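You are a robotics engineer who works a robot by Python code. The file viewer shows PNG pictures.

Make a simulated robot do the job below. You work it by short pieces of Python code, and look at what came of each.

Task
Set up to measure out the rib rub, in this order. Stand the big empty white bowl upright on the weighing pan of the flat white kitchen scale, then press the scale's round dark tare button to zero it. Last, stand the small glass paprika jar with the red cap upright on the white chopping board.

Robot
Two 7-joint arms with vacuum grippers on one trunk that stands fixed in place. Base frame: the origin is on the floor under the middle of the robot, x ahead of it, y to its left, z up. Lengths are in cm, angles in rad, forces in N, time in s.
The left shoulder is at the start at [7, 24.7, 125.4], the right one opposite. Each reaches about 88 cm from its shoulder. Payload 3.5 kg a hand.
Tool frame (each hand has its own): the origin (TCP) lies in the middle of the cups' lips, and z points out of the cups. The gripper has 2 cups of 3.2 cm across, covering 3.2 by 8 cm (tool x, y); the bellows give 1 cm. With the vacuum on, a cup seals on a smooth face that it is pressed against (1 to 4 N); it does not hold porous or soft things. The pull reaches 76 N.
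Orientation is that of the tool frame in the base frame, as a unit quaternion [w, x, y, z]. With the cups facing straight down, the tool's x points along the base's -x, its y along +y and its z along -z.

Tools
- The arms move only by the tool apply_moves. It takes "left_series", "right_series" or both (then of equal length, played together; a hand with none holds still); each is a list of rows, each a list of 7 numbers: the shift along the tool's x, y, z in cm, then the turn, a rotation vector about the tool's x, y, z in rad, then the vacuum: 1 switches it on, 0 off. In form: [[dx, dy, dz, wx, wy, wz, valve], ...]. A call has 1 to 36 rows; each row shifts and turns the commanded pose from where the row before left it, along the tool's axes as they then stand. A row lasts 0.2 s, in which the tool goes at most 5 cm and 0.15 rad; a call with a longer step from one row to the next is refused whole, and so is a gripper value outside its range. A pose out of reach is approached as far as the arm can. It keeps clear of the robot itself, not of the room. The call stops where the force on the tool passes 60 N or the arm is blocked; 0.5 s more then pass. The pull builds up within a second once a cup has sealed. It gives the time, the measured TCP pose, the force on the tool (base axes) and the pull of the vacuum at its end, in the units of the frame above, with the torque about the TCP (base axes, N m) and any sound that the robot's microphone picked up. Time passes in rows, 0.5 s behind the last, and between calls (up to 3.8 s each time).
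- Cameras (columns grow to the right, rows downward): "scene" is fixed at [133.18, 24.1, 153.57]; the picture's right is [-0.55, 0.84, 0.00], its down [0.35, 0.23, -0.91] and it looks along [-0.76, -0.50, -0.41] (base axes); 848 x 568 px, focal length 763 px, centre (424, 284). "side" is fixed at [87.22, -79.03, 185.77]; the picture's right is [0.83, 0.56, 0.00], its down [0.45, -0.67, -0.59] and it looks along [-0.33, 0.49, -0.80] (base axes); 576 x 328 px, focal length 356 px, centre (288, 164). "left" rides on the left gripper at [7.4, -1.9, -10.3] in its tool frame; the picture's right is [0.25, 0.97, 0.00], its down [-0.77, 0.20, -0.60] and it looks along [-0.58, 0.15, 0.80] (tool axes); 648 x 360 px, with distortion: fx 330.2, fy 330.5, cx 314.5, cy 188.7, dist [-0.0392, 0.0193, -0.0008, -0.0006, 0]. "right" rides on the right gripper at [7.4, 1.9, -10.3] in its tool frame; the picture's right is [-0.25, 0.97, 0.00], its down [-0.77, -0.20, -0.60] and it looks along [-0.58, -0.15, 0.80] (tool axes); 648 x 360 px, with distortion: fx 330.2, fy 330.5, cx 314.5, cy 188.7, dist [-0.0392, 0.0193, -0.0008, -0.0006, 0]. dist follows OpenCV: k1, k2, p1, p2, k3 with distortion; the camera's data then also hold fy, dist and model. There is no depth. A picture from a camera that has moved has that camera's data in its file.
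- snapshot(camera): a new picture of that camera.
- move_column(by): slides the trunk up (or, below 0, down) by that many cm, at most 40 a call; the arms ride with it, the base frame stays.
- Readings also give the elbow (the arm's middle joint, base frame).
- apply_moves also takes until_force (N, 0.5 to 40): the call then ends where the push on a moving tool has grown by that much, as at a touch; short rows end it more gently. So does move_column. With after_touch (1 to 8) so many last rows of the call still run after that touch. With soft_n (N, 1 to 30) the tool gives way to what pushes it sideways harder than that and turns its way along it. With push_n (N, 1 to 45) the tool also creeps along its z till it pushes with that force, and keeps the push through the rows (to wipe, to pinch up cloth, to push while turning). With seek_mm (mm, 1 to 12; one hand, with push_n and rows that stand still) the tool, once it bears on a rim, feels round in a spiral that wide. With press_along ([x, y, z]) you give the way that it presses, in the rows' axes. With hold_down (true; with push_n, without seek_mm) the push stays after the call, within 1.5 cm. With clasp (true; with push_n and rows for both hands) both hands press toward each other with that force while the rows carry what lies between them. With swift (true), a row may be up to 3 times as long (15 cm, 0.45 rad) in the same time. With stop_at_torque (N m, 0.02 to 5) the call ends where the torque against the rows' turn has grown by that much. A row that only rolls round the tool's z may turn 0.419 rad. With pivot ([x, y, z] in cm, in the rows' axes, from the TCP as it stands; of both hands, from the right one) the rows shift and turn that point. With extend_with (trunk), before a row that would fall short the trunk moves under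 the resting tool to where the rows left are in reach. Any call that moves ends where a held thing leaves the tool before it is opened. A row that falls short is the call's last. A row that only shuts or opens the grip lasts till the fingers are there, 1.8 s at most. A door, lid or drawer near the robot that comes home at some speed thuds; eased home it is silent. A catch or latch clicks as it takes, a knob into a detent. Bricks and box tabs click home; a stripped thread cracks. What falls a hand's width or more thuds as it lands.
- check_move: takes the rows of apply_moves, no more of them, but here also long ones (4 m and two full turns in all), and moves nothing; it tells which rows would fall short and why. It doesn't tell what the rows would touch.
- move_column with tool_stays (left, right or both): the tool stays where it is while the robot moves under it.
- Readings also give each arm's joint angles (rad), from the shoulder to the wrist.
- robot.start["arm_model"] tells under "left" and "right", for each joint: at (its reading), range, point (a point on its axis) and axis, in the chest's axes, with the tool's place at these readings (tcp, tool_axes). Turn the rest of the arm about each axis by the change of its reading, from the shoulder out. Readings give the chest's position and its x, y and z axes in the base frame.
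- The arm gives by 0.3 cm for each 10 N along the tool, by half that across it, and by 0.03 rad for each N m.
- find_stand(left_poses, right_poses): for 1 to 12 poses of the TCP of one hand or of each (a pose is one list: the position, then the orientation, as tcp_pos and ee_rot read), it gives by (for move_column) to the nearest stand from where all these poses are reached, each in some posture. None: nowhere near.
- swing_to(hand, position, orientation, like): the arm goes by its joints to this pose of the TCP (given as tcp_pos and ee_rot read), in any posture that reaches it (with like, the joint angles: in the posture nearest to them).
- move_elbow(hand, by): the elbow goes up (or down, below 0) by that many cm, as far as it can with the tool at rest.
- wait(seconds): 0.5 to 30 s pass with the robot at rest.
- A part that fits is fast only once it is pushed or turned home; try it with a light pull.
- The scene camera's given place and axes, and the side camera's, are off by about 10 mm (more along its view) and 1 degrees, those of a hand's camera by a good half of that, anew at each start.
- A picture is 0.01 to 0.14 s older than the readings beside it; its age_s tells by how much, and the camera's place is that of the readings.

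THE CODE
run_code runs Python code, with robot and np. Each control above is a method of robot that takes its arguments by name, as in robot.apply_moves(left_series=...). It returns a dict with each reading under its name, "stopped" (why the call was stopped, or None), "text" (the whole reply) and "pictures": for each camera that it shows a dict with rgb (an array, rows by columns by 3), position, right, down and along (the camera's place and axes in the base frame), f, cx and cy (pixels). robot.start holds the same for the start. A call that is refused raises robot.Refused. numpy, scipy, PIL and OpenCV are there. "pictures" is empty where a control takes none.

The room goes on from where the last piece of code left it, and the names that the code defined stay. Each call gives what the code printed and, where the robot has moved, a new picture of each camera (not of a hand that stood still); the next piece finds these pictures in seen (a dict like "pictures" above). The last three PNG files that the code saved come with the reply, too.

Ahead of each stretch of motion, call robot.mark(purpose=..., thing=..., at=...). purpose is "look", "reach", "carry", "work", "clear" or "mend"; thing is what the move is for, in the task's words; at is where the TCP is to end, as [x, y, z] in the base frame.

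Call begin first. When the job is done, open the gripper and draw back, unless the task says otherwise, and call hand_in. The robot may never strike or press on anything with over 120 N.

Request:
begin()

```text
The code runs in /workdir/runs/start0.
time_s: 0.0
left_tcp_pos: [52.76, 5.52, 129.64]
left_ee_rot: [0.001, -0.001, 1.0, 0.0]
left_force: [-0.9, -0.1, 0.0]
left_ft_torque: [0.04, 0.01, -0.02]
left_pull: 0.1
left_joint angles: [2.595, -0.023, 0.799, 1.395, 1.019, -1.134, -0.246]
left_elbow: [27.24, 21.86, 154.75]
right_tcp_pos: [41.23, -40.16, 132.89]
right_ee_rot: [-0.001, 0.0, 1.0, 0.001]
right_force: [0.5, -0.5, -0.8]
right_ft_torque: [0.01, 0.01, -0.03]
right_pull: 0.0
right_joint angles: [2.745, -0.253, -1.079, 1.785, -1.208, -1.07, 0.129]
right_elbow: [21.69, -18.33, 157.37]
trunk travel left (down, up): [-75.0, 9.0]
chest position: [0.04, 0.01, 125.44]
chest axes: [[1.0, 0.0004, -0.0001], [-0.0004, 1.0, 0.0001], [0.0001, -0.0001, 1.0]]
at 0 s; pictures: scene, right, left, side
```

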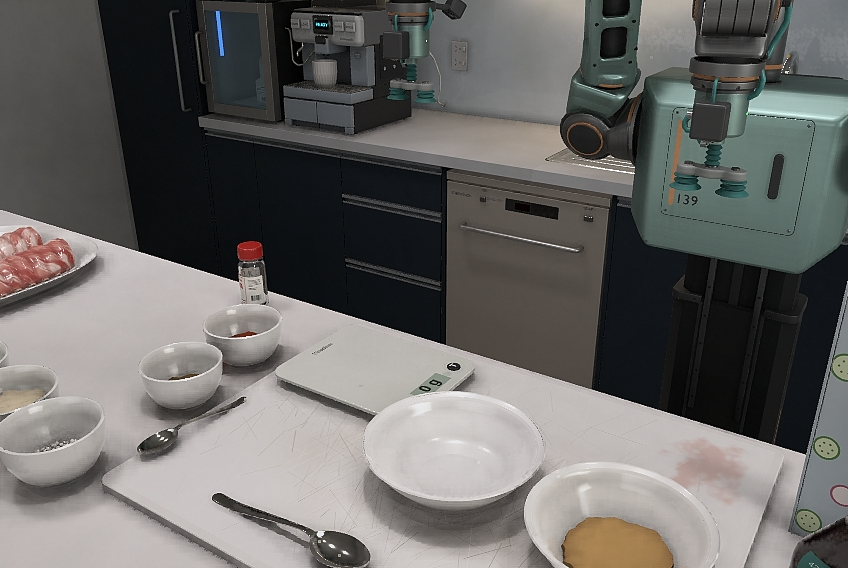

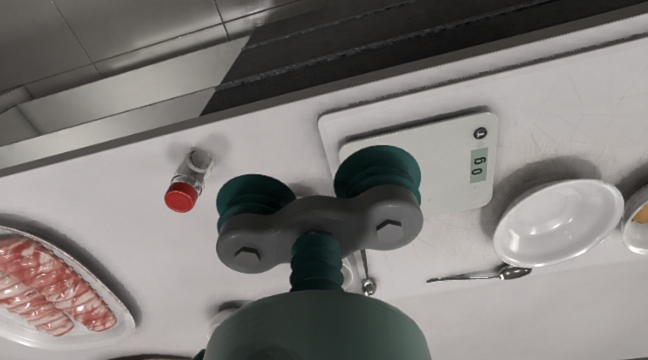

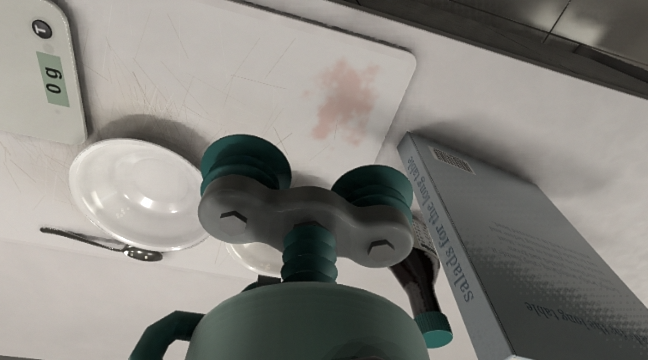

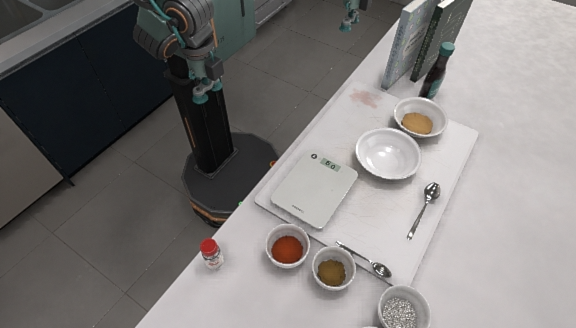

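```python
from PIL import Image
import cv2, json
st=robot.start
print(st.keys())
P=st['pictures']
for k,v in P.items():
    print(k,{a:b for a,b in v.items() if a!='rgb'}, v['rgb'].shape)
print(st['arm_model'])
def save(img,name,box=None,s=3):
    im=Image.fromarray(np.asarray(img).astype(np.uint8))
    if box: im=im.crop(box)
    im=im.resize((int(im.width*s),int(im.height*s)),Image.BICUBIC); im.save(name)
save(P['scene']['rgb'],'a.png',(200,220,620,540),3)
save(P['side']['rgb'],'b.png',(180,60,500,328),4)
save(P['right']['rgb'],'c.png',None,2.2)
```

```text
dict_keys(['stopped', 'text', 'time_s', 'left_tcp_pos', 'left_ee_rot', 'left_force', 'left_ft_torque', 'left_pull', 'left_joint angles', 'left_elbow', 'right_tcp_pos', 'right_ee_rot', 'right_force', 'right_ft_torque', 'right_pull', 'right_joint angles', 'right_elbow', 'trunk travel left (down, up)', 'chest position', 'chest axes', 'pictures', 'arm_model'])
scene {'position': array([133.18,  24.1 , 153.57]), 'right': array([-0.545 ,  0.8384,  0.    ]), 'down': array([ 0.3462,  0.225 , -0.9108]), 'along': array([-0.7636, -0.4964, -0.4129]), 'f': 763.2, 'cx': 424.0, 'cy': 284.0, 'age_s': 0.075} (568, 848, 3)
right {'position': array([ 33.74, -38.25, 143.25]), 'right': array([ 2.508e-01,  9.681e-01, -3.000e-04]), 'down': array([ 0.7714, -0.1997,  0.6043]), 'along': array([ 0.5849, -0.1517, -0.7968]), 'f': 330.2, 'cx': 314.5, 'cy': 188.7, 'fy': 330.5, 'dist': array([-0.0392,  0.0193, -0.0008, -0.0006,  0.    ]), 'model': 'radial', 'age_s': 0.043} (360, 648, 3)
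left {'position': array([ 45.33,   3.45, 139.88]), 'right': array([-0.2535,  0.9673, -0.0014]), 'down': array([0.7703, 0.2027, 0.6046]), 'along': array([ 0.5852,  0.1523, -0.7966]), 'f': 330.2, 'cx': 314.5, 'cy': 188.7, 'fy': 330.5, 'dist': array([-0.0392,  0.0193, -0.0008, -0.0006,  0.    ]), 'model': 'radial', 'age_s': 0.036} (360, 648, 3)
side {'position': array([ 87.22, -79.03, 185.77]), 'right': array([0.8292, 0.5589, 0.    ]), 'down': array([ 0.4498, -0.6673, -0.5936]), 'along': array([-0.3318,  0.4922, -0.8048]), 'f': 355.6, 'cx': 288.0, 'cy': 164.0, 'age_s': 0.077} (328, 576, 3)
{'left': {'at': [2.59443, -0.02286, 0.79919, 1.39469, 1.01857, -1.13516, -0.24609], 'range': [[-1.15192, 2.96706], [-0.40143, 2.56563], [-2.56563, 2.56563], [0.03491, 2.51327], [-1.46608, 1.46608], [-2.00713, 2.00713], [-3.00197, 3.00197]], 'point': [[6.98, 17.43, 0.01], [6.98, 24.68, 0.01], [12.56, 24.44, 9.16], [27.38, 21.64, 29.34], [45.78, 3.79, 26.49], [52.62, 5.51, 23.22], [52.62, 5.51, 17.72]], 'axis': [[0.0, -1.0, 0.0001], [-0.8541, 0.0, 0.5201], [-0.52, 0.0228, -0.8539], [0.6206, 0.697, -0.3593], [0.4091, 0.1031, 0.9066], [0.244, -0.9698, 0.0001], [-0.0001, 0.0001, 1.0]], 'slides': [False, False, False, False, False, False, False], 'tcp': [52.62, 5.51, 4.22], 'tool_axes': [[-1.0, -0.0004, -0.0001], [-0.0004, 1.0, -0.0001], [0.0001, -0.0001, -1.0]]}, 'right': {'at': [2.74505, -0.2522, -1.07896, 1.78547, -1.20847, -1.07006, 0.1295], 'range': [[-1.15192, 2.96706], [-0.40143, 2.56563], [-2.56563, 2.56563], [0.03491, 2.51327], [-1.46608, 1.46608], [-2.00713, 2.00713], [-3.00197, 3.00197]], 'point': [[6.98, -17.41, 0.01], [6.98, -24.66, 0.01], [10.99, -21.98, 9.58], [21.96, -18.39, 31.98], [34.43, -40.92, 30.36], [41.18, -40.04, 26.62], [41.18, -40.04, 21.12]], 'axis': [[0.0, -1.0, 0.0001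], [0.9224, 0.0, -0.3862], [0.3739, 0.2497, 0.8932], [0.7675, 0.4573, -0.4492], [-0.4762, -0.0622, -0.8771], [0.1291, -0.9916, 0.0002], [-0.0002, -0.0002, -1.0]], 'slides': [False, False, False, False, False, False, False], 'tcp': [41.18, -40.04, 7.62], 'tool_axes': [[-1.0, 0.0, 0.0002], [0.0, 1.0, -0.0002], [-0.0002, -0.0002, -1.0]]}}
at 0 s; pictures: a.png, b.png, c.png
```

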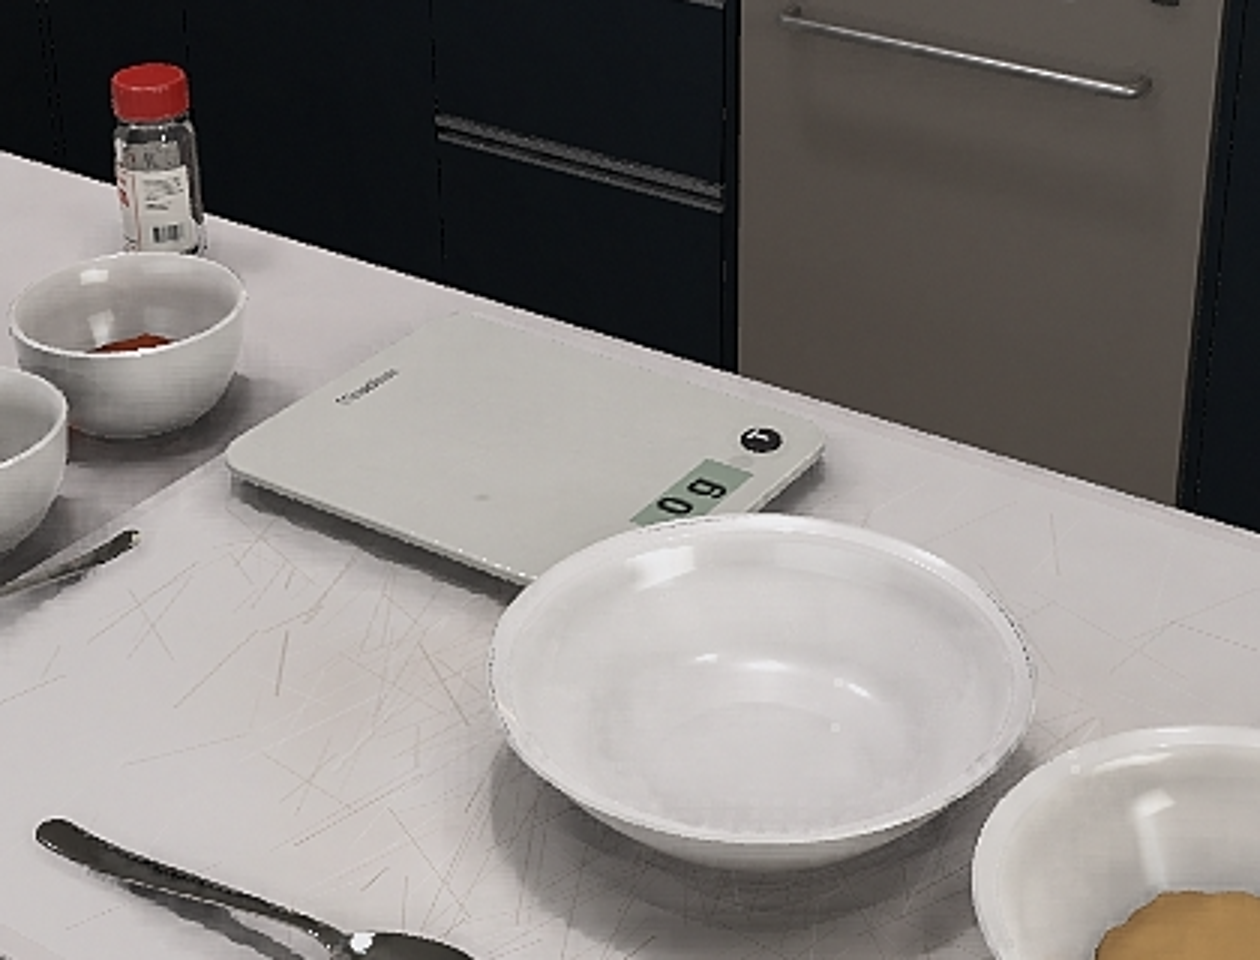

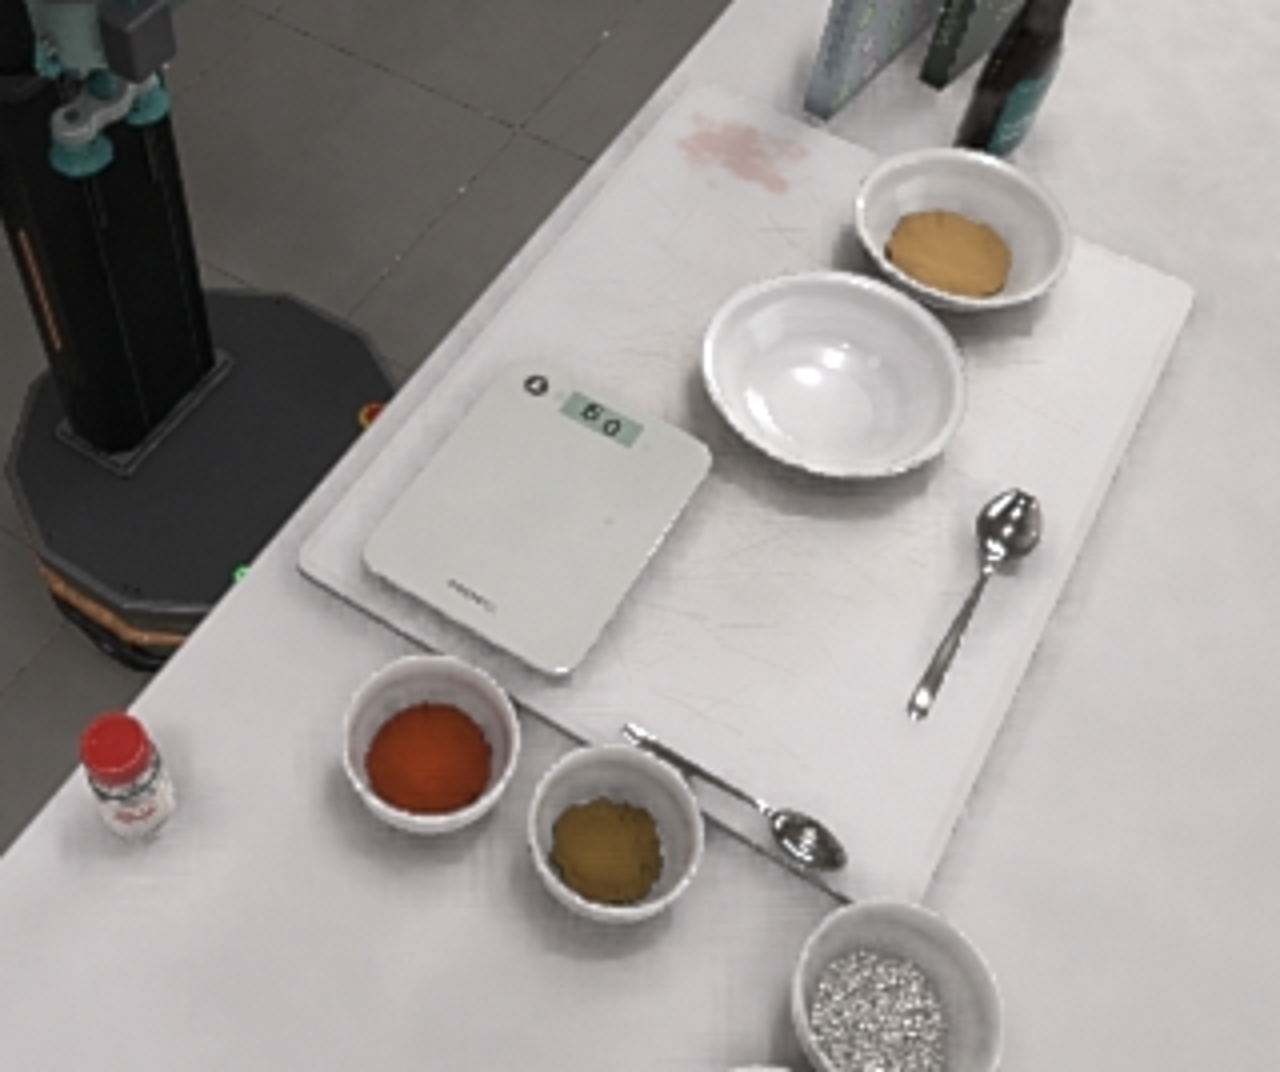

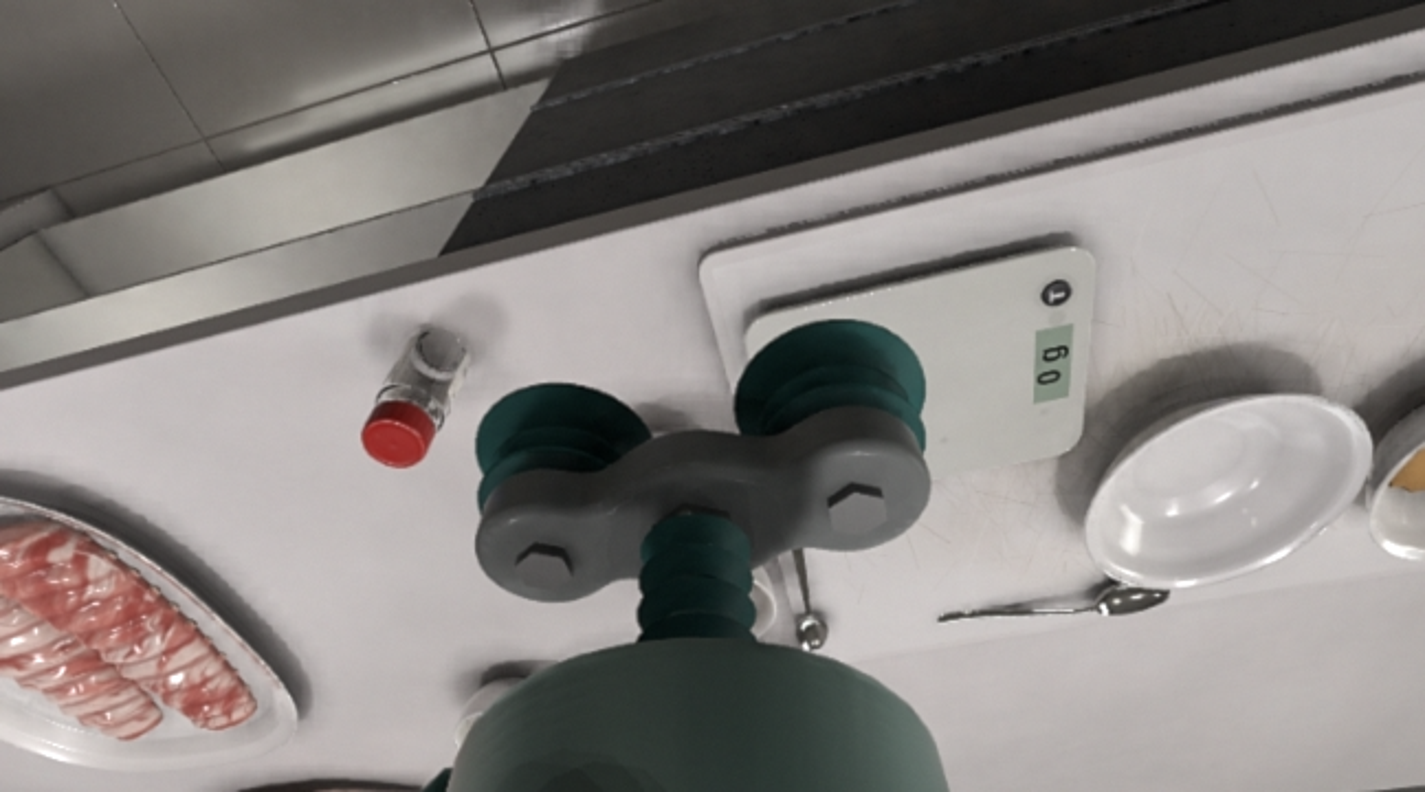

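```python
def ray(c,u,v):
    if 'dist' in c:
        K=np.array([[c['f'],0,c['cx']],[0,c.get('fy',c['f']),c['cy']],[0,0,1]])
        x,y=cv2.undistortPoints(np.array([[[u,v]]],float),K,np.array(c['dist'],float))[0,0]
    else:
        x,y=(u-c['cx'])/c['f'],(v-c['cy'])/c['f']
    d=x*np.array(c['right'])+y*np.array(c['down'])+np.array(c['along'])
    return np.array(c['position'],float),d/np.linalg.norm(d)
def proj(c,p):
    p=np.atleast_2d(np.array(p,float))-np.array(c['position'])
    q=np.stack([p@np.array(c['right']),p@np.array(c['down']),p@np.array(c['along'])],1)
    if 'dist' in c:
        K=np.array([[c['f'],0,c['cx']],[0,c.get('fy',c['f']),c['cy']],[0,0,1]])
        return cv2.projectPoints(q,np.zeros(3),np.zeros(3),K,np.array(c['dist'],float))[0][:,0]
    return np.stack([c['cx']+c['f']*q[:,0]/q[:,2],c['cy']+c['f']*q[:,1]/q[:,2]],1)
def tri(obs):
    A=np.zeros((3,3));b=np.zeros(3);R=[]
    for c,u,v in obs:
        o,d=ray(c,u,v);M=np.eye(3)-np.outer(d,d);A+=M;b+=M@o;R.append((o,M))
    p=np.linalg.solve(A,b)
    return p.round(2),[round(float(np.linalg.norm(M@(p-o))),2) for o,M in R]
def onz(c,u,v,z):
    o,d=ray(c,u,v);return (o+d*(z-o[2])/d[2]).round(2)
from PIL import ImageDraw
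def grid(img,name,box,s=6,step=10,pts=None):
    im=Image.fromarray(np.asarray(img).astype(np.uint8)).crop(box)
    im=im.resize((int(im.width*s),int(im.height*s)),Image.BICUBIC)
    d=ImageDraw.Draw(im)
    for x in range((box[0]//step+1)*step,box[2],step):
        X=(x-box[0]+.5)*s; d.line([(X,0),(X,8)],fill=(255,255,0)); d.text((X+2,8),str(x),fill=(255,0,255))
        for y in range((box[1]//step+1)*step,box[3],step):
            Y=(y-box[1]+.5)*s; d.ellipse([X-1,Y-1,X+1,Y+1],fill=(0,150,255))
    for y in range((box[1]//step+1)*step,box[3],step):
        Y=(y-box[1]+.5)*s; d.line([(0,Y),(8,Y)],fill=(255,255,0)); d.text((10,Y-5),str(y),fill=(255,0,255))
    if pts is not None:
        for u,v in pts:
            X=(u-box[0]+.5)*s;Y=(v-box[1]+.5)*s; d.ellipse([X-2,Y-2,X+2,Y+2],fill=(255,0,0))
    im.save(name)
grid(P['left']['rgb'],'a.png',(0,0,260,290),4)
grid(P['right']['rgb'],'b.png',(300,90,648,300),4)
grid(P['scene']['rgb'],'c.png',(220,230,560,520),4)
```

```text
at 0 s; pictures: a.png, b.png, c.png
```

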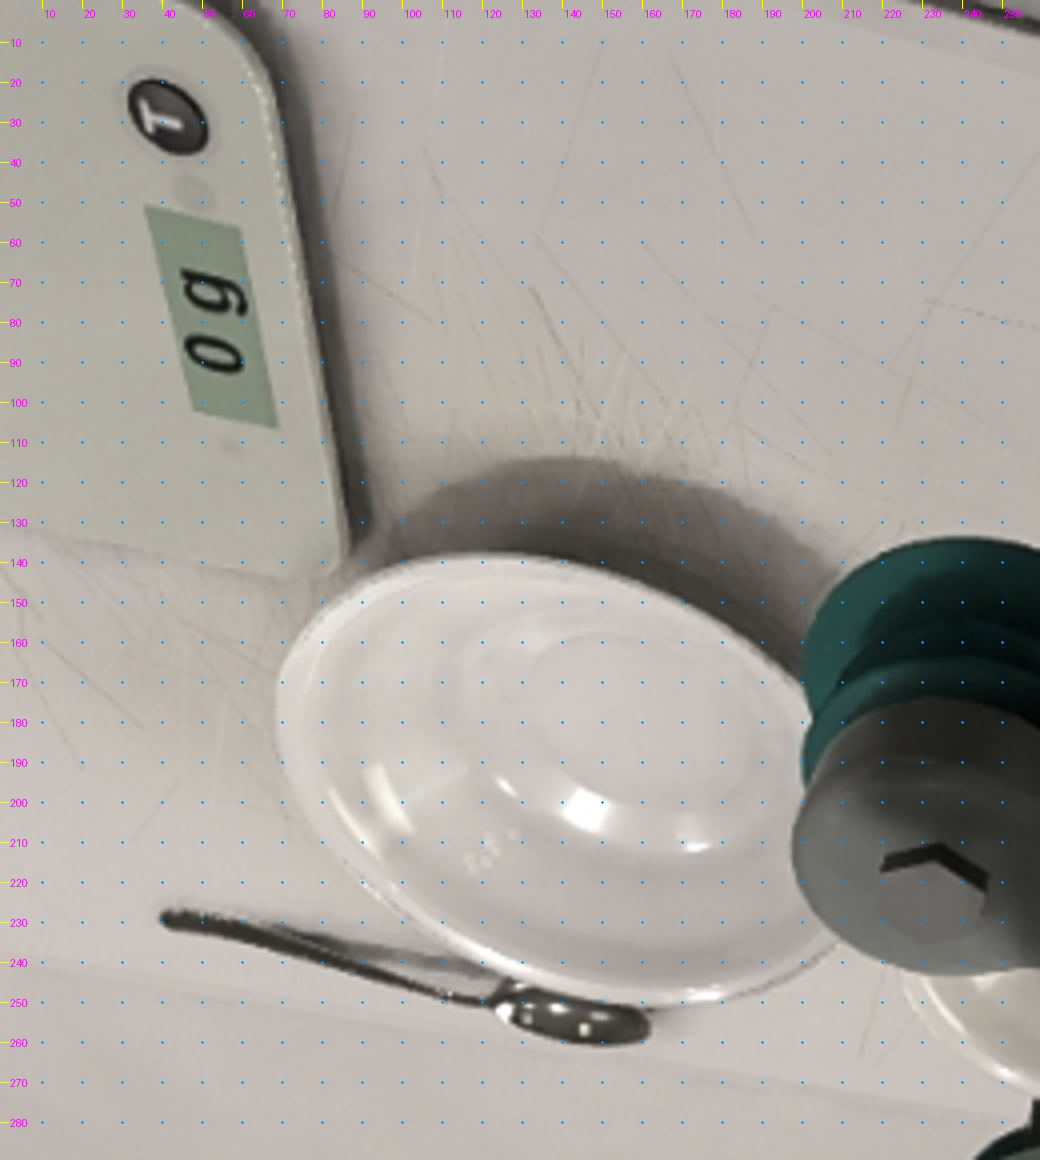

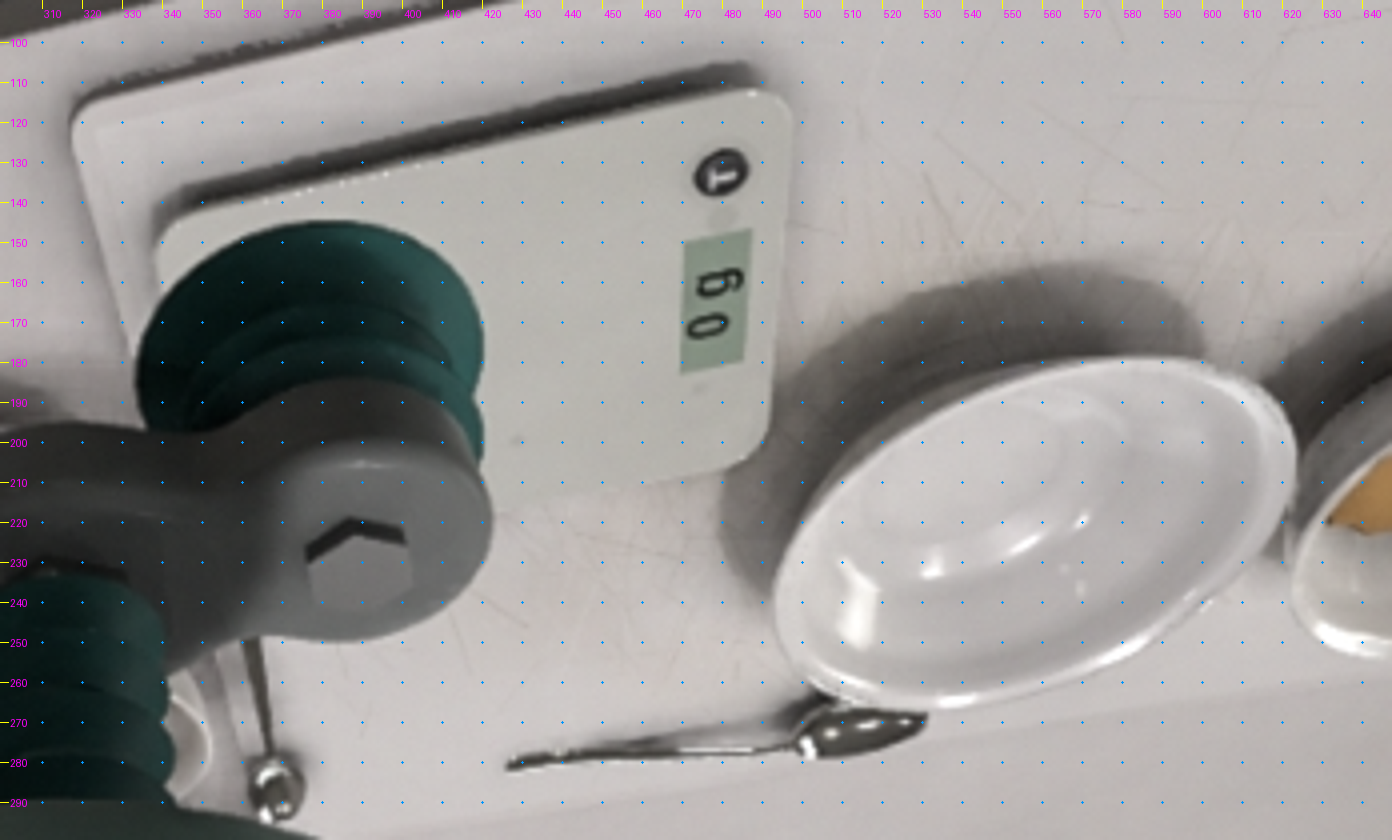

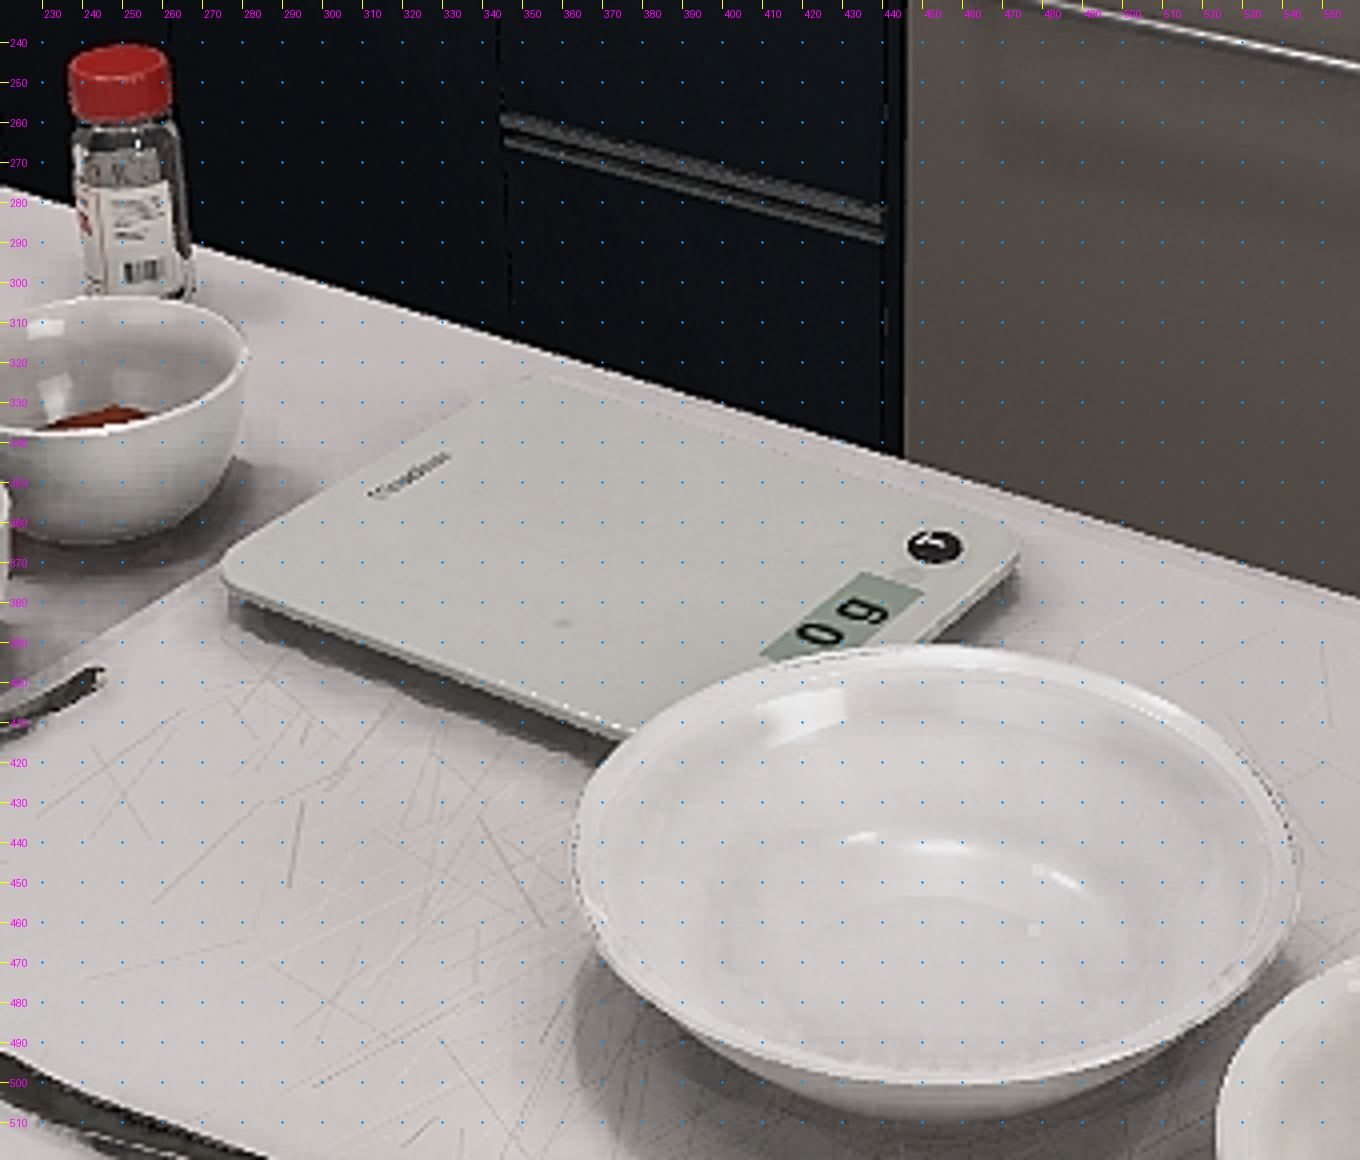

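```python
grid(P['side']['rgb'],'a.png',(245,110,460,290),6)
grid(P['side']['rgb'],'b.png',(185,225,245,285),12)
grid(P['right']['rgb'],'c.png',(150,130,230,220),10)
```

```text
at 0 s; pictures: a.png, b.png, c.png
```

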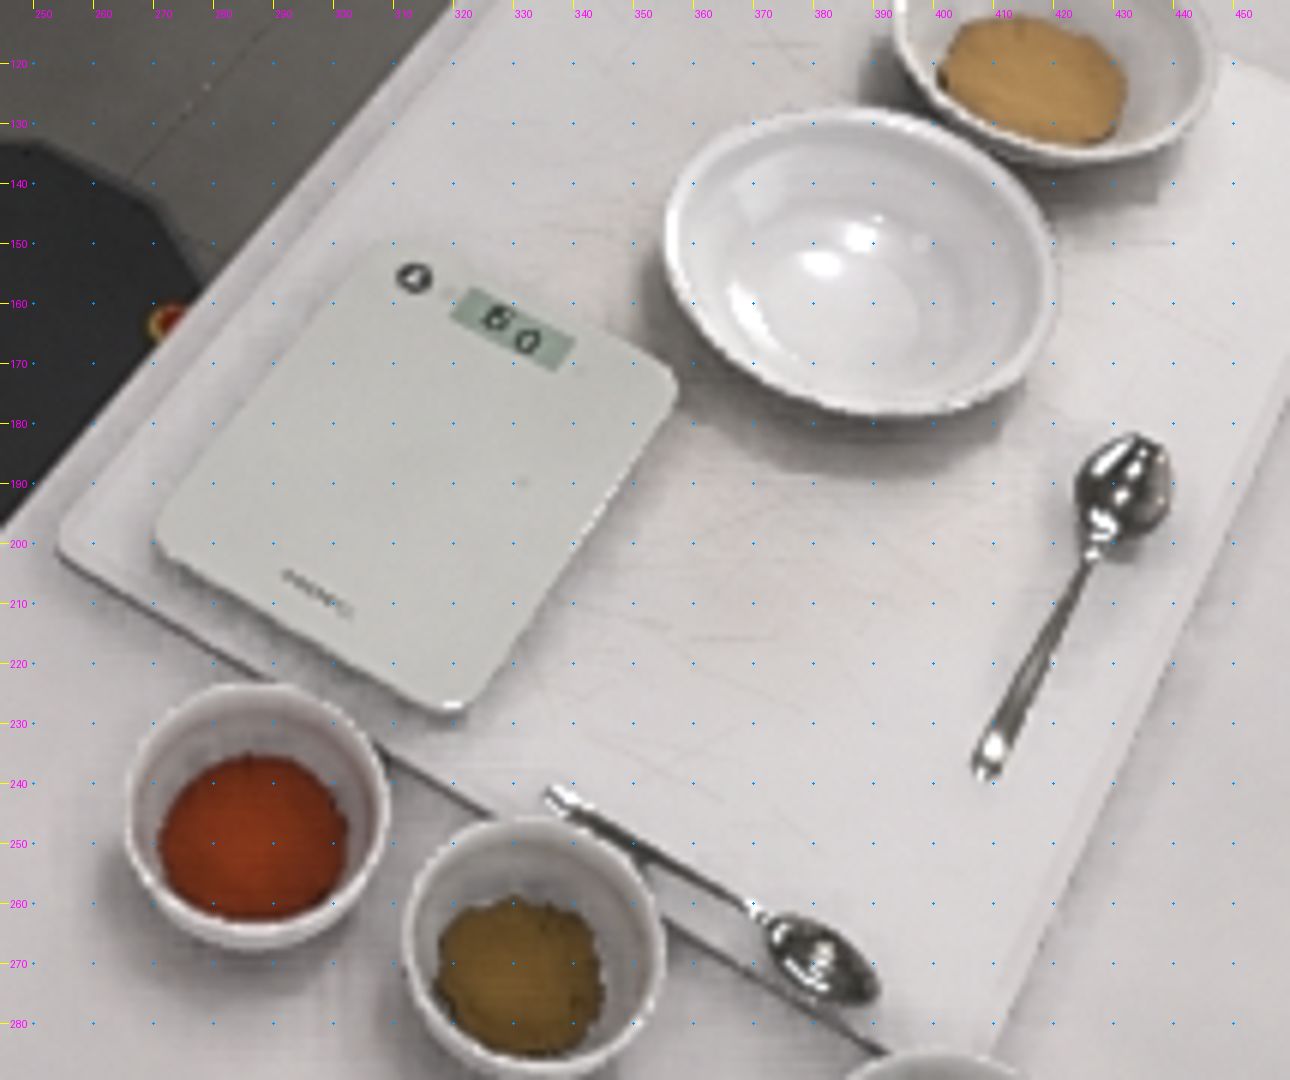

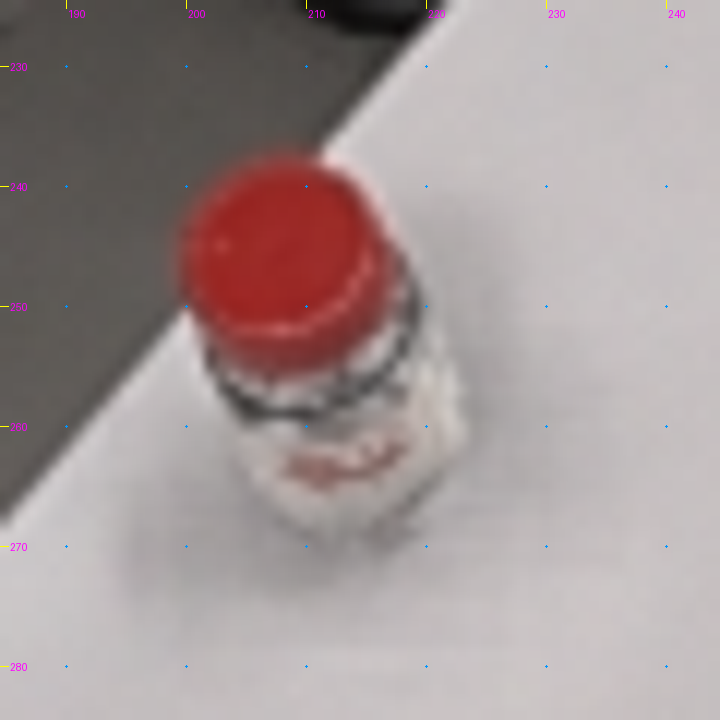

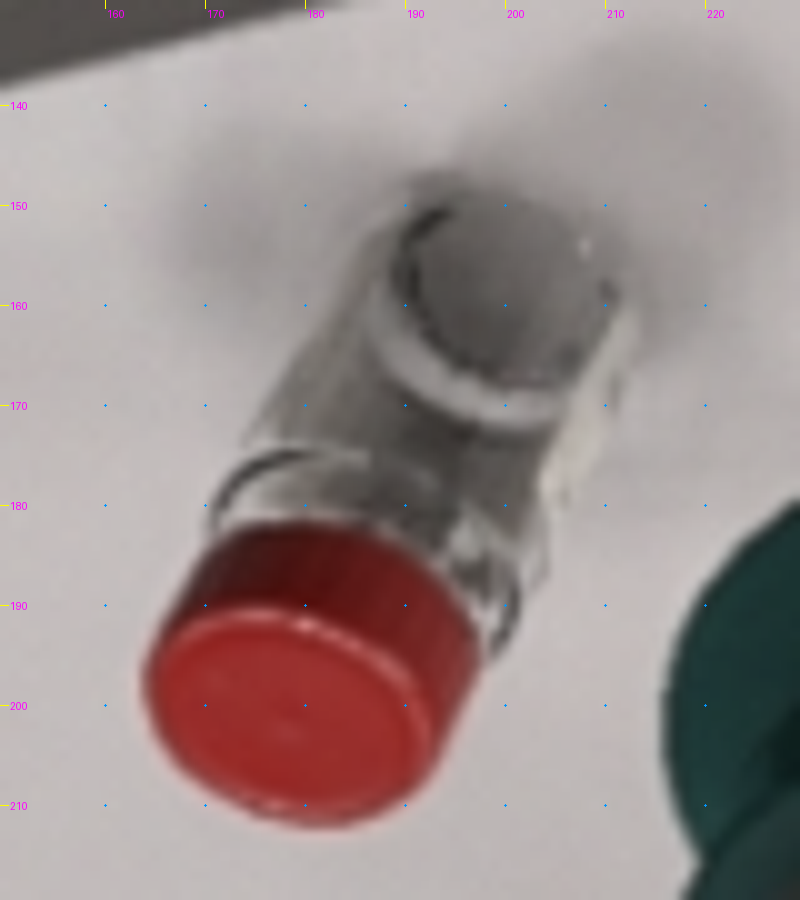

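```python
from scipy.optimize import least_squares
from scipy.spatial.transform import Rotation as Rot
obs={
'btn':{'left':(41.3,28.6),'right':(479.7,132.5),'scene':(453.2,366.0),'side':(313.5,155.7)},
'A':{'left':(35.5,50.5),'right':(470.5,149.7),'scene':(435,372.3),'side':(319.3,162)},
'B':{'left':(59.5,56.5),'right':(487.5,146.5),'scene':(450.5,377.5),'side':(323,157.3)},
'C':{'left':(69,106.5),'right':(485.3,179.7),'side':(340.3,166.3)},
'D':{'left':(47.5,101.8),'right':(469.3,183),'scene':(409.5,392.7),'side':(337,171.3)},
'spot':{'right':(428.5,199.3),'scene':(360.3,385),'side':(331.5,189.7)},
'cap':{'right':(178.4,201.2),'scene':(249,245.3),'side':(207.7,244.7)},
'spoon':{'left':(39.5,229),'right':(426,281),'scene':(211.5,496.5),'side':(408,239)},
}
for k,o in obs.items(): print(k,tri([(P[c],*uv) for c,uv in o.items()]), tri([(P[c],*uv) for c,uv in o.items() if c in('left','right')]) if 'left' in o else '')
rim={'left':[(68.3,176),(72,161),(85,148),(100,141),(120,137.5),(145,140.5),(170,150),(190,163),(200,172),(205,238),(190,246),(170,251),(140,249),(120,242),(100,229),(85,214),(73,196)],
'right':[(493,240),(498,223),(510,207.5),(530,193),(555,182.5),(582,178.3),(605,181.5),(618,191),(623.5,206),(618,223),(600,241),(580,253),(555,263),(535,266.3),(515,264.5),(500,257)],
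'scene':[(362.5,445),(368,422),(380,410),(400,398.5),(425,392),(450,390.7),(480,394),(510,404),(530,417),(541,432),(544.5,447),(540,464),(525,480),(500,493),(475,499),(450,500.5),(420,497.5),(395,488.5),(375,473),(365,459)],
'side':[(355,148),(358,139),(368,131),(385,127.3),(400,129),(410,135),(418,145),(420.5,156),(418,167),(408,176),(393,178.8),(378,176.5),(366,169),(358,160)]}
grid(P['scene']['rgb'],'a.png',(650,130,790,220),8,pts=np.vstack([proj(P['scene'],np.array(st['left_tcp_pos'])+[0,s,0]) for s in(-2.4,2.4)]))
grid(P['scene']['rgb'],'b.png',(370,60,460,130),10,pts=np.vstack([proj(P['scene'],np.array(st['right_tcp_pos'])+[0,s,0]) for s in(-2.4,2.4)]))
grid(P['side']['rgb'],'c.png',(180,0,380,120),6,pts=np.vstack([proj(P['side'],np.array(st[h+'_tcp_pos'])+[0,s,0]) for s in(-2.4,2.4) for h in('left','right')]))
```

```text
btn (array([ 58.65, -21.35, 103.19]), [0.86, 0.87, 1.6, 1.08]) (array([ 59.26, -21.86, 103.57]), [0.01, 0.01])
A (array([ 61.18, -22.47, 103.18]), [0.83, 0.85, 1.55, 0.98]) (array([ 61.76, -23.  , 103.53]), [0.0, 0.0])
B (array([ 61.21, -20.18, 103.11]), [0.83, 0.88, 1.57, 1.08]) (array([ 61.82, -20.67, 103.48]), [0.02, 0.02])
C (array([ 66.94, -20.88, 103.98]), [0.67, 0.27, 0.8]) (array([ 67.67, -20.68, 103.52]), [0.01, 0.01])
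D (array([ 67.03, -22.49, 103.24]), [0.81, 0.9, 1.56, 0.95]) (array([ 67.67, -23.03, 103.55]), [0.01, 0.01])
spot (array([ 68.54, -28.55, 102.77]), [1.26, 1.12, 0.76]) 
cap (array([ 54.21, -61.32, 110.15]), [1.21, 1.26, 0.69]) 
spoon (array([ 91.96, -29.86, 101.48]), [0.82, 0.65, 1.3, 0.87]) (array([ 92.31, -30.24, 102.01]), [0.1, 0.1])
at 0 s; pictures: a.png, b.png, c.png
```

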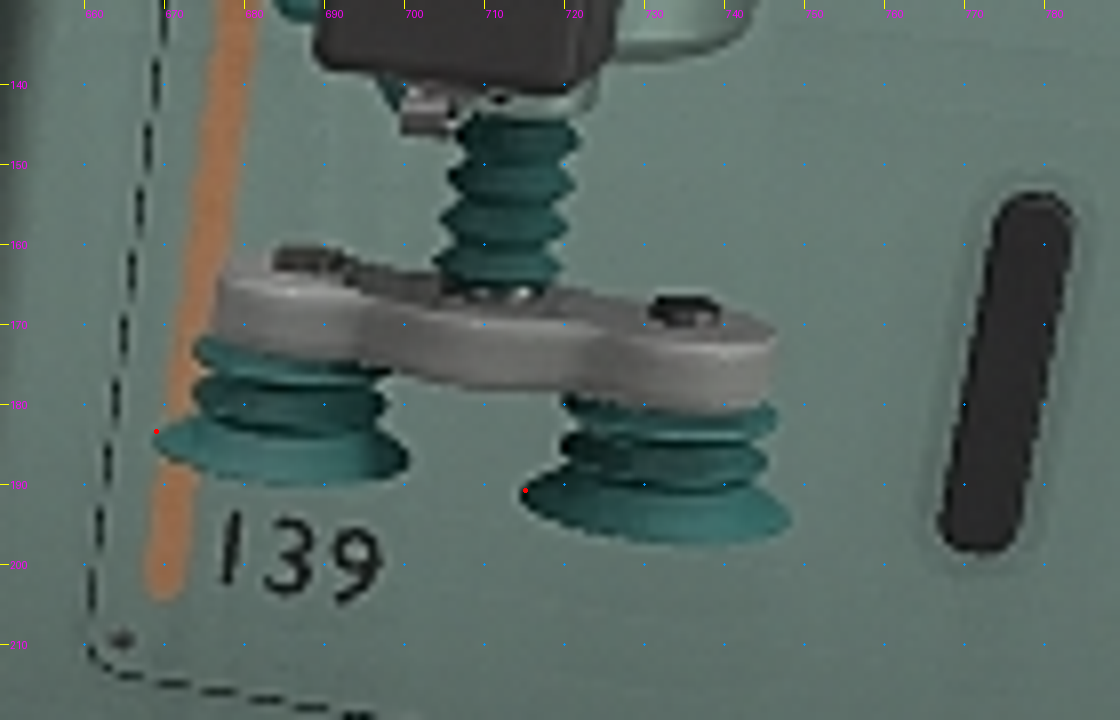

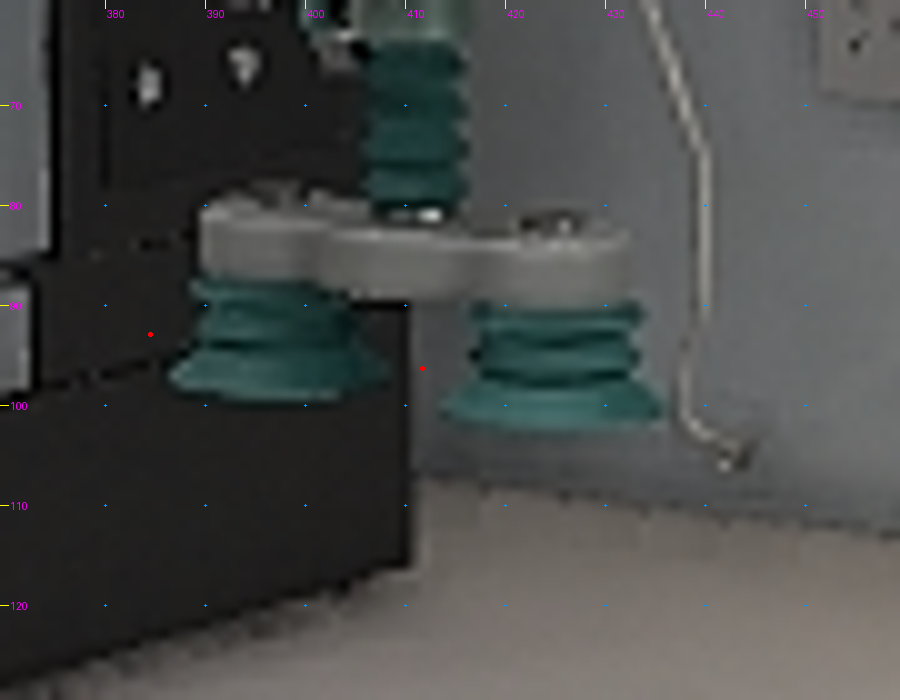

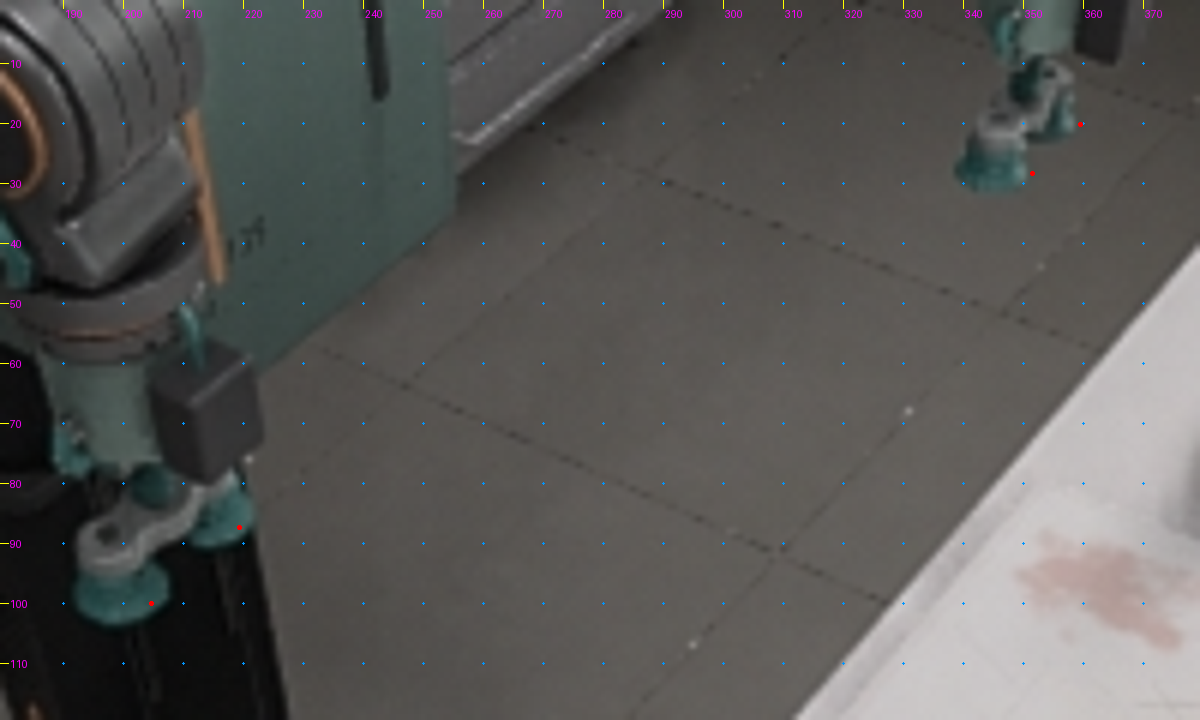

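```python
def q2R(q): return Rot.from_quat([q[1],q[2],q[3],q[0]]).as_matrix()
def lip(r,h,s,rad=1.6,z=0,n=40):
    R=q2R(r[h+'_ee_rot']);t=np.linspace(0,2*np.pi,n,endpoint=False)
    return np.array(r[h+'_tcp_pos'])+(R@np.stack([rad*np.cos(t),s+rad*np.sin(t),0*t+z])).T
grid(P['left']['rgb'],'a.png',(190,120,430,280),5,pts=np.vstack([proj(P['left'],lip(st,'left',s)) for s in(-2.4,2.4)]))
grid(P['right']['rgb'],'b.png',(200,130,440,290),5,pts=np.vstack([proj(P['right'],lip(st,'right',s)) for s in(-2.4,2.4)]))
```

```text
at 0 s; pictures: a.png, b.png
```

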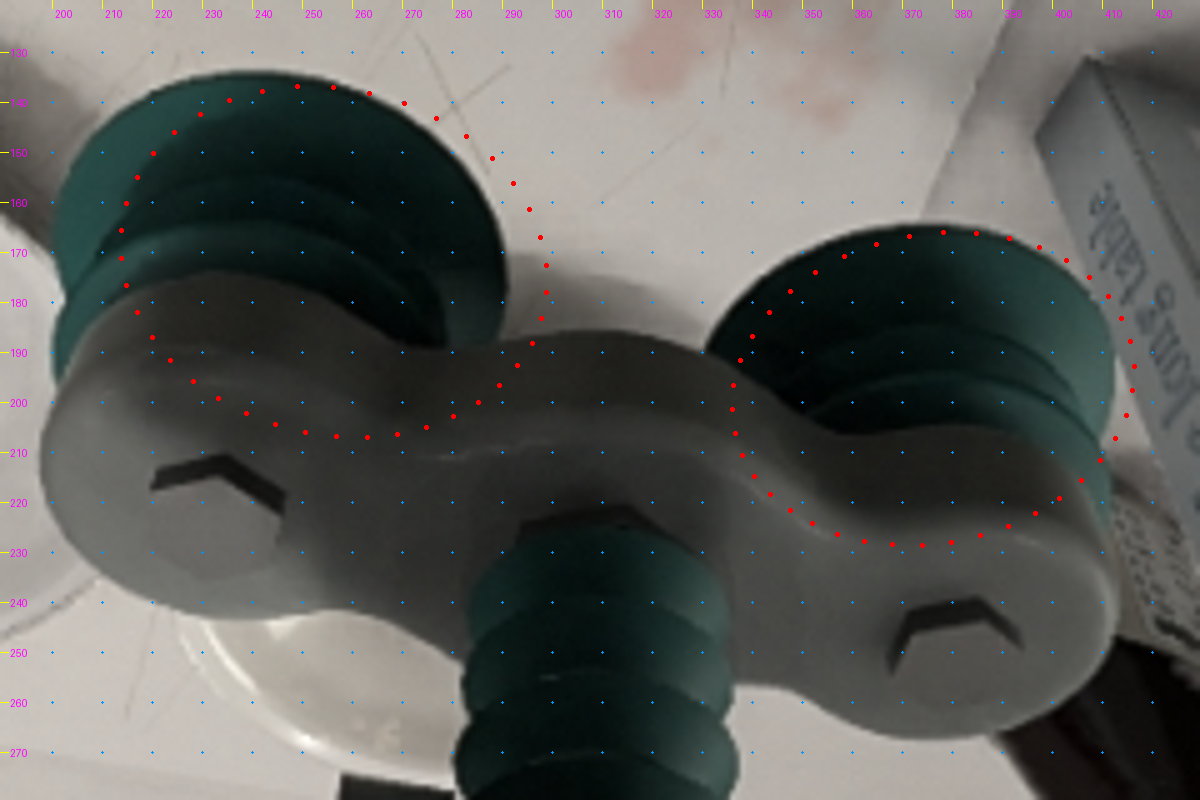

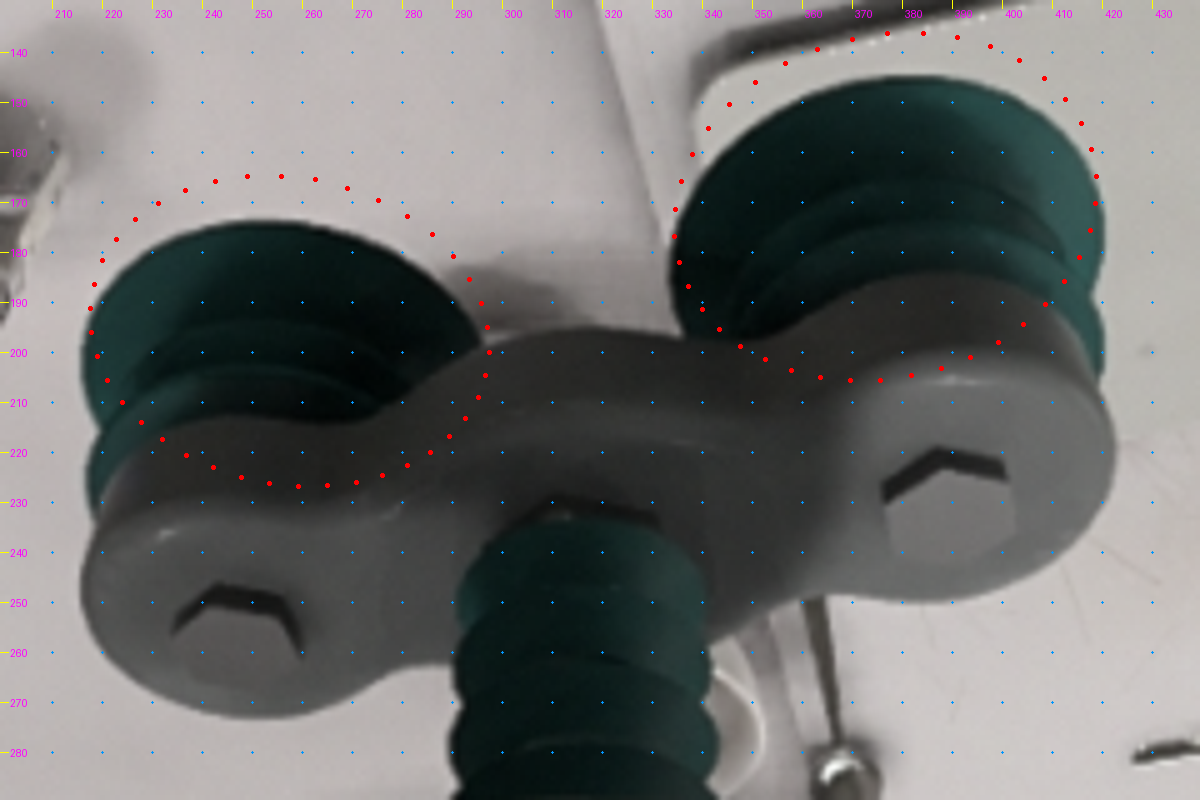

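```python
lipobs={'left':{-2.4:[(200.5,168),(202,157),(210,145),(222,137.5),(240,133.7),(260,136.5),(275,145),(286,157),(291,173),(290,184)],
 2.4:[(332,187),(340,177),(355,168),(374,164.3),(390,166.5),(402,173),(410,183),(412.5,195),(411,204)]},
 'right':{-2.4:[(217,210),(216,200),(220,187),(232,178),(252,173.3),(270,176),(284,184),(294,194)],
 2.4:[(335,194),(333.5,183),(338,168),(350,155),(365,147.5),(382,144.5),(400,148),(413,157),(420,172),(419,185)]}}
known={'scene':[('left',-2.4,684.7,185.5),('left',2.4,731.5,193.3),('right',-2.4,397.3,96.8),('right',2.4,425,100.2)],
'side':[('right',-2.4,199.8,97.8),('right',2.4,214.5,85.3),('left',-2.4,344.7,27.5),('left',2.4,353,19)]}
cams=['left','right','scene','side']
def adj(c,e):
    # e: shift and turn in the camera's own axes
    M=np.stack([c['right'],c['down'],c['along']],1).astype(float)
    U,_,Vt=np.linalg.svd(M);M=U@Vt
    M2=M@Rot.from_rotvec(e[3:]).as_matrix()
    d=dict(c);d['position']=np.array(c['position'])+M@e[:3];d['right'],d['down'],d['along']=M2.T
    return d
def onz_(c,u,v,z):
    o,d=ray(c,u,v);return o+d*(z-o[2])/d[2]
names=list(obs)
def res(x):
    E={c:x[6*i:6*i+6] for i,c in enumerate(cams)};C={c:adj(P[c],E[c]) for c in cams}
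    r=[]
    for c in cams:
        s=(0.35,0.006) if c in('left','right') else (0.8,0.012)
        r+=list(E[c][:3]/s[0])+list(E[c][3:]/s[1])
    X=x[24:24+3*len(names)].reshape(-1,3)
    for n,p in zip(names,X):
        for c,uv in obs[n].items(): r+=list((proj(C[c],p)[0]-uv)/(0.6 if n!='spoon' else 1.5))
    for c,l in known.items():
        for h,s,u,v in l: r+=list((proj(C[c],np.array(st[h+'_tcp_pos'])+q2R(st[h+'_ee_rot'])@[0,s,0])[0]-(u,v))/1.0)
    for h,d in lipobs.items():
        t=np.array(st[h+'_tcp_pos'])
        for s,l in d.items():
            cc=t+q2R(st[h+'_ee_rot'])@[0,s,0]
            for u,v in l: r.append((np.linalg.norm(onz_(C[h],u,v,cc[2])[:2]-cc[:2])-1.6)/0.05)
    bx,by,bz,br=x[-4:]
    for c,l in rim.items():
        for u,v in l: r.append((np.linalg.norm(onz_(C[c],u,v,bz)[:2]-(bx,by))-br)/0.25)
    zs=X[1:6,2]; r+=list((zs-zs.mean())/0.05)
    return np.array(r)
x0=np.r_[np.zeros(24),np.ravel([tri([(P[c],*uv) for c,uv in obs[n].items()])[0] for n in names]),73,-10,106,9]
sol=least_squares(res,x0);x=sol.x
print(np.sqrt(np.mean(sol.fun**2)))
E={c:x[6*i:6*i+6] for i,c in enumerate(cams)};C={c:adj(P[c],E[c]) for c in cams}
for c in cams:print(c,E[c].round(3))
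sd=np.sqrt(np.diag(np.linalg.inv(sol.jac.T@sol.jac)))
for n,p,s in zip(names,x[24:-4].reshape(-1,3),sd[24:-4].reshape(-1,3)):print(n,p.round(2),s.round(2))
print('bowl',x[-4:].round(2),sd[-4:].round(2))
```

```text
0.49799154429696035
left [ 0.251  0.053  0.48   0.002  0.003 -0.   ]
right [-0.039 -0.363  0.167 -0.003  0.004  0.004]
scene [-0.842  0.133 -0.002  0.006 -0.01   0.003]
side [ 0.718  0.378 -0.992 -0.003  0.008  0.   ]
btn [ 59.5  -21.51 103.03] [0.11 0.1  0.11]
A [ 62.04 -22.66 102.98] [0.12 0.1  0.11]
B [ 62.07 -20.31 102.97] [0.12 0.1  0.11]
C [ 67.96 -20.34 102.98] [0.13 0.11 0.12]
D [ 67.95 -22.66 103.  ] [0.13 0.1  0.12]
spot [ 69.72 -28.87 102.97] [0.14 0.12 0.12]
cap [ 55.29 -61.82 110.15] [0.13 0.14 0.15]
spoon [ 93.2  -30.09 101.23] [0.22 0.2  0.22]
bowl [ 77.48 -10.62 106.46   9.44] [0.14 0.11 0.12 0.04]
at 0 s; pictures: none, as the robot has not moved
```

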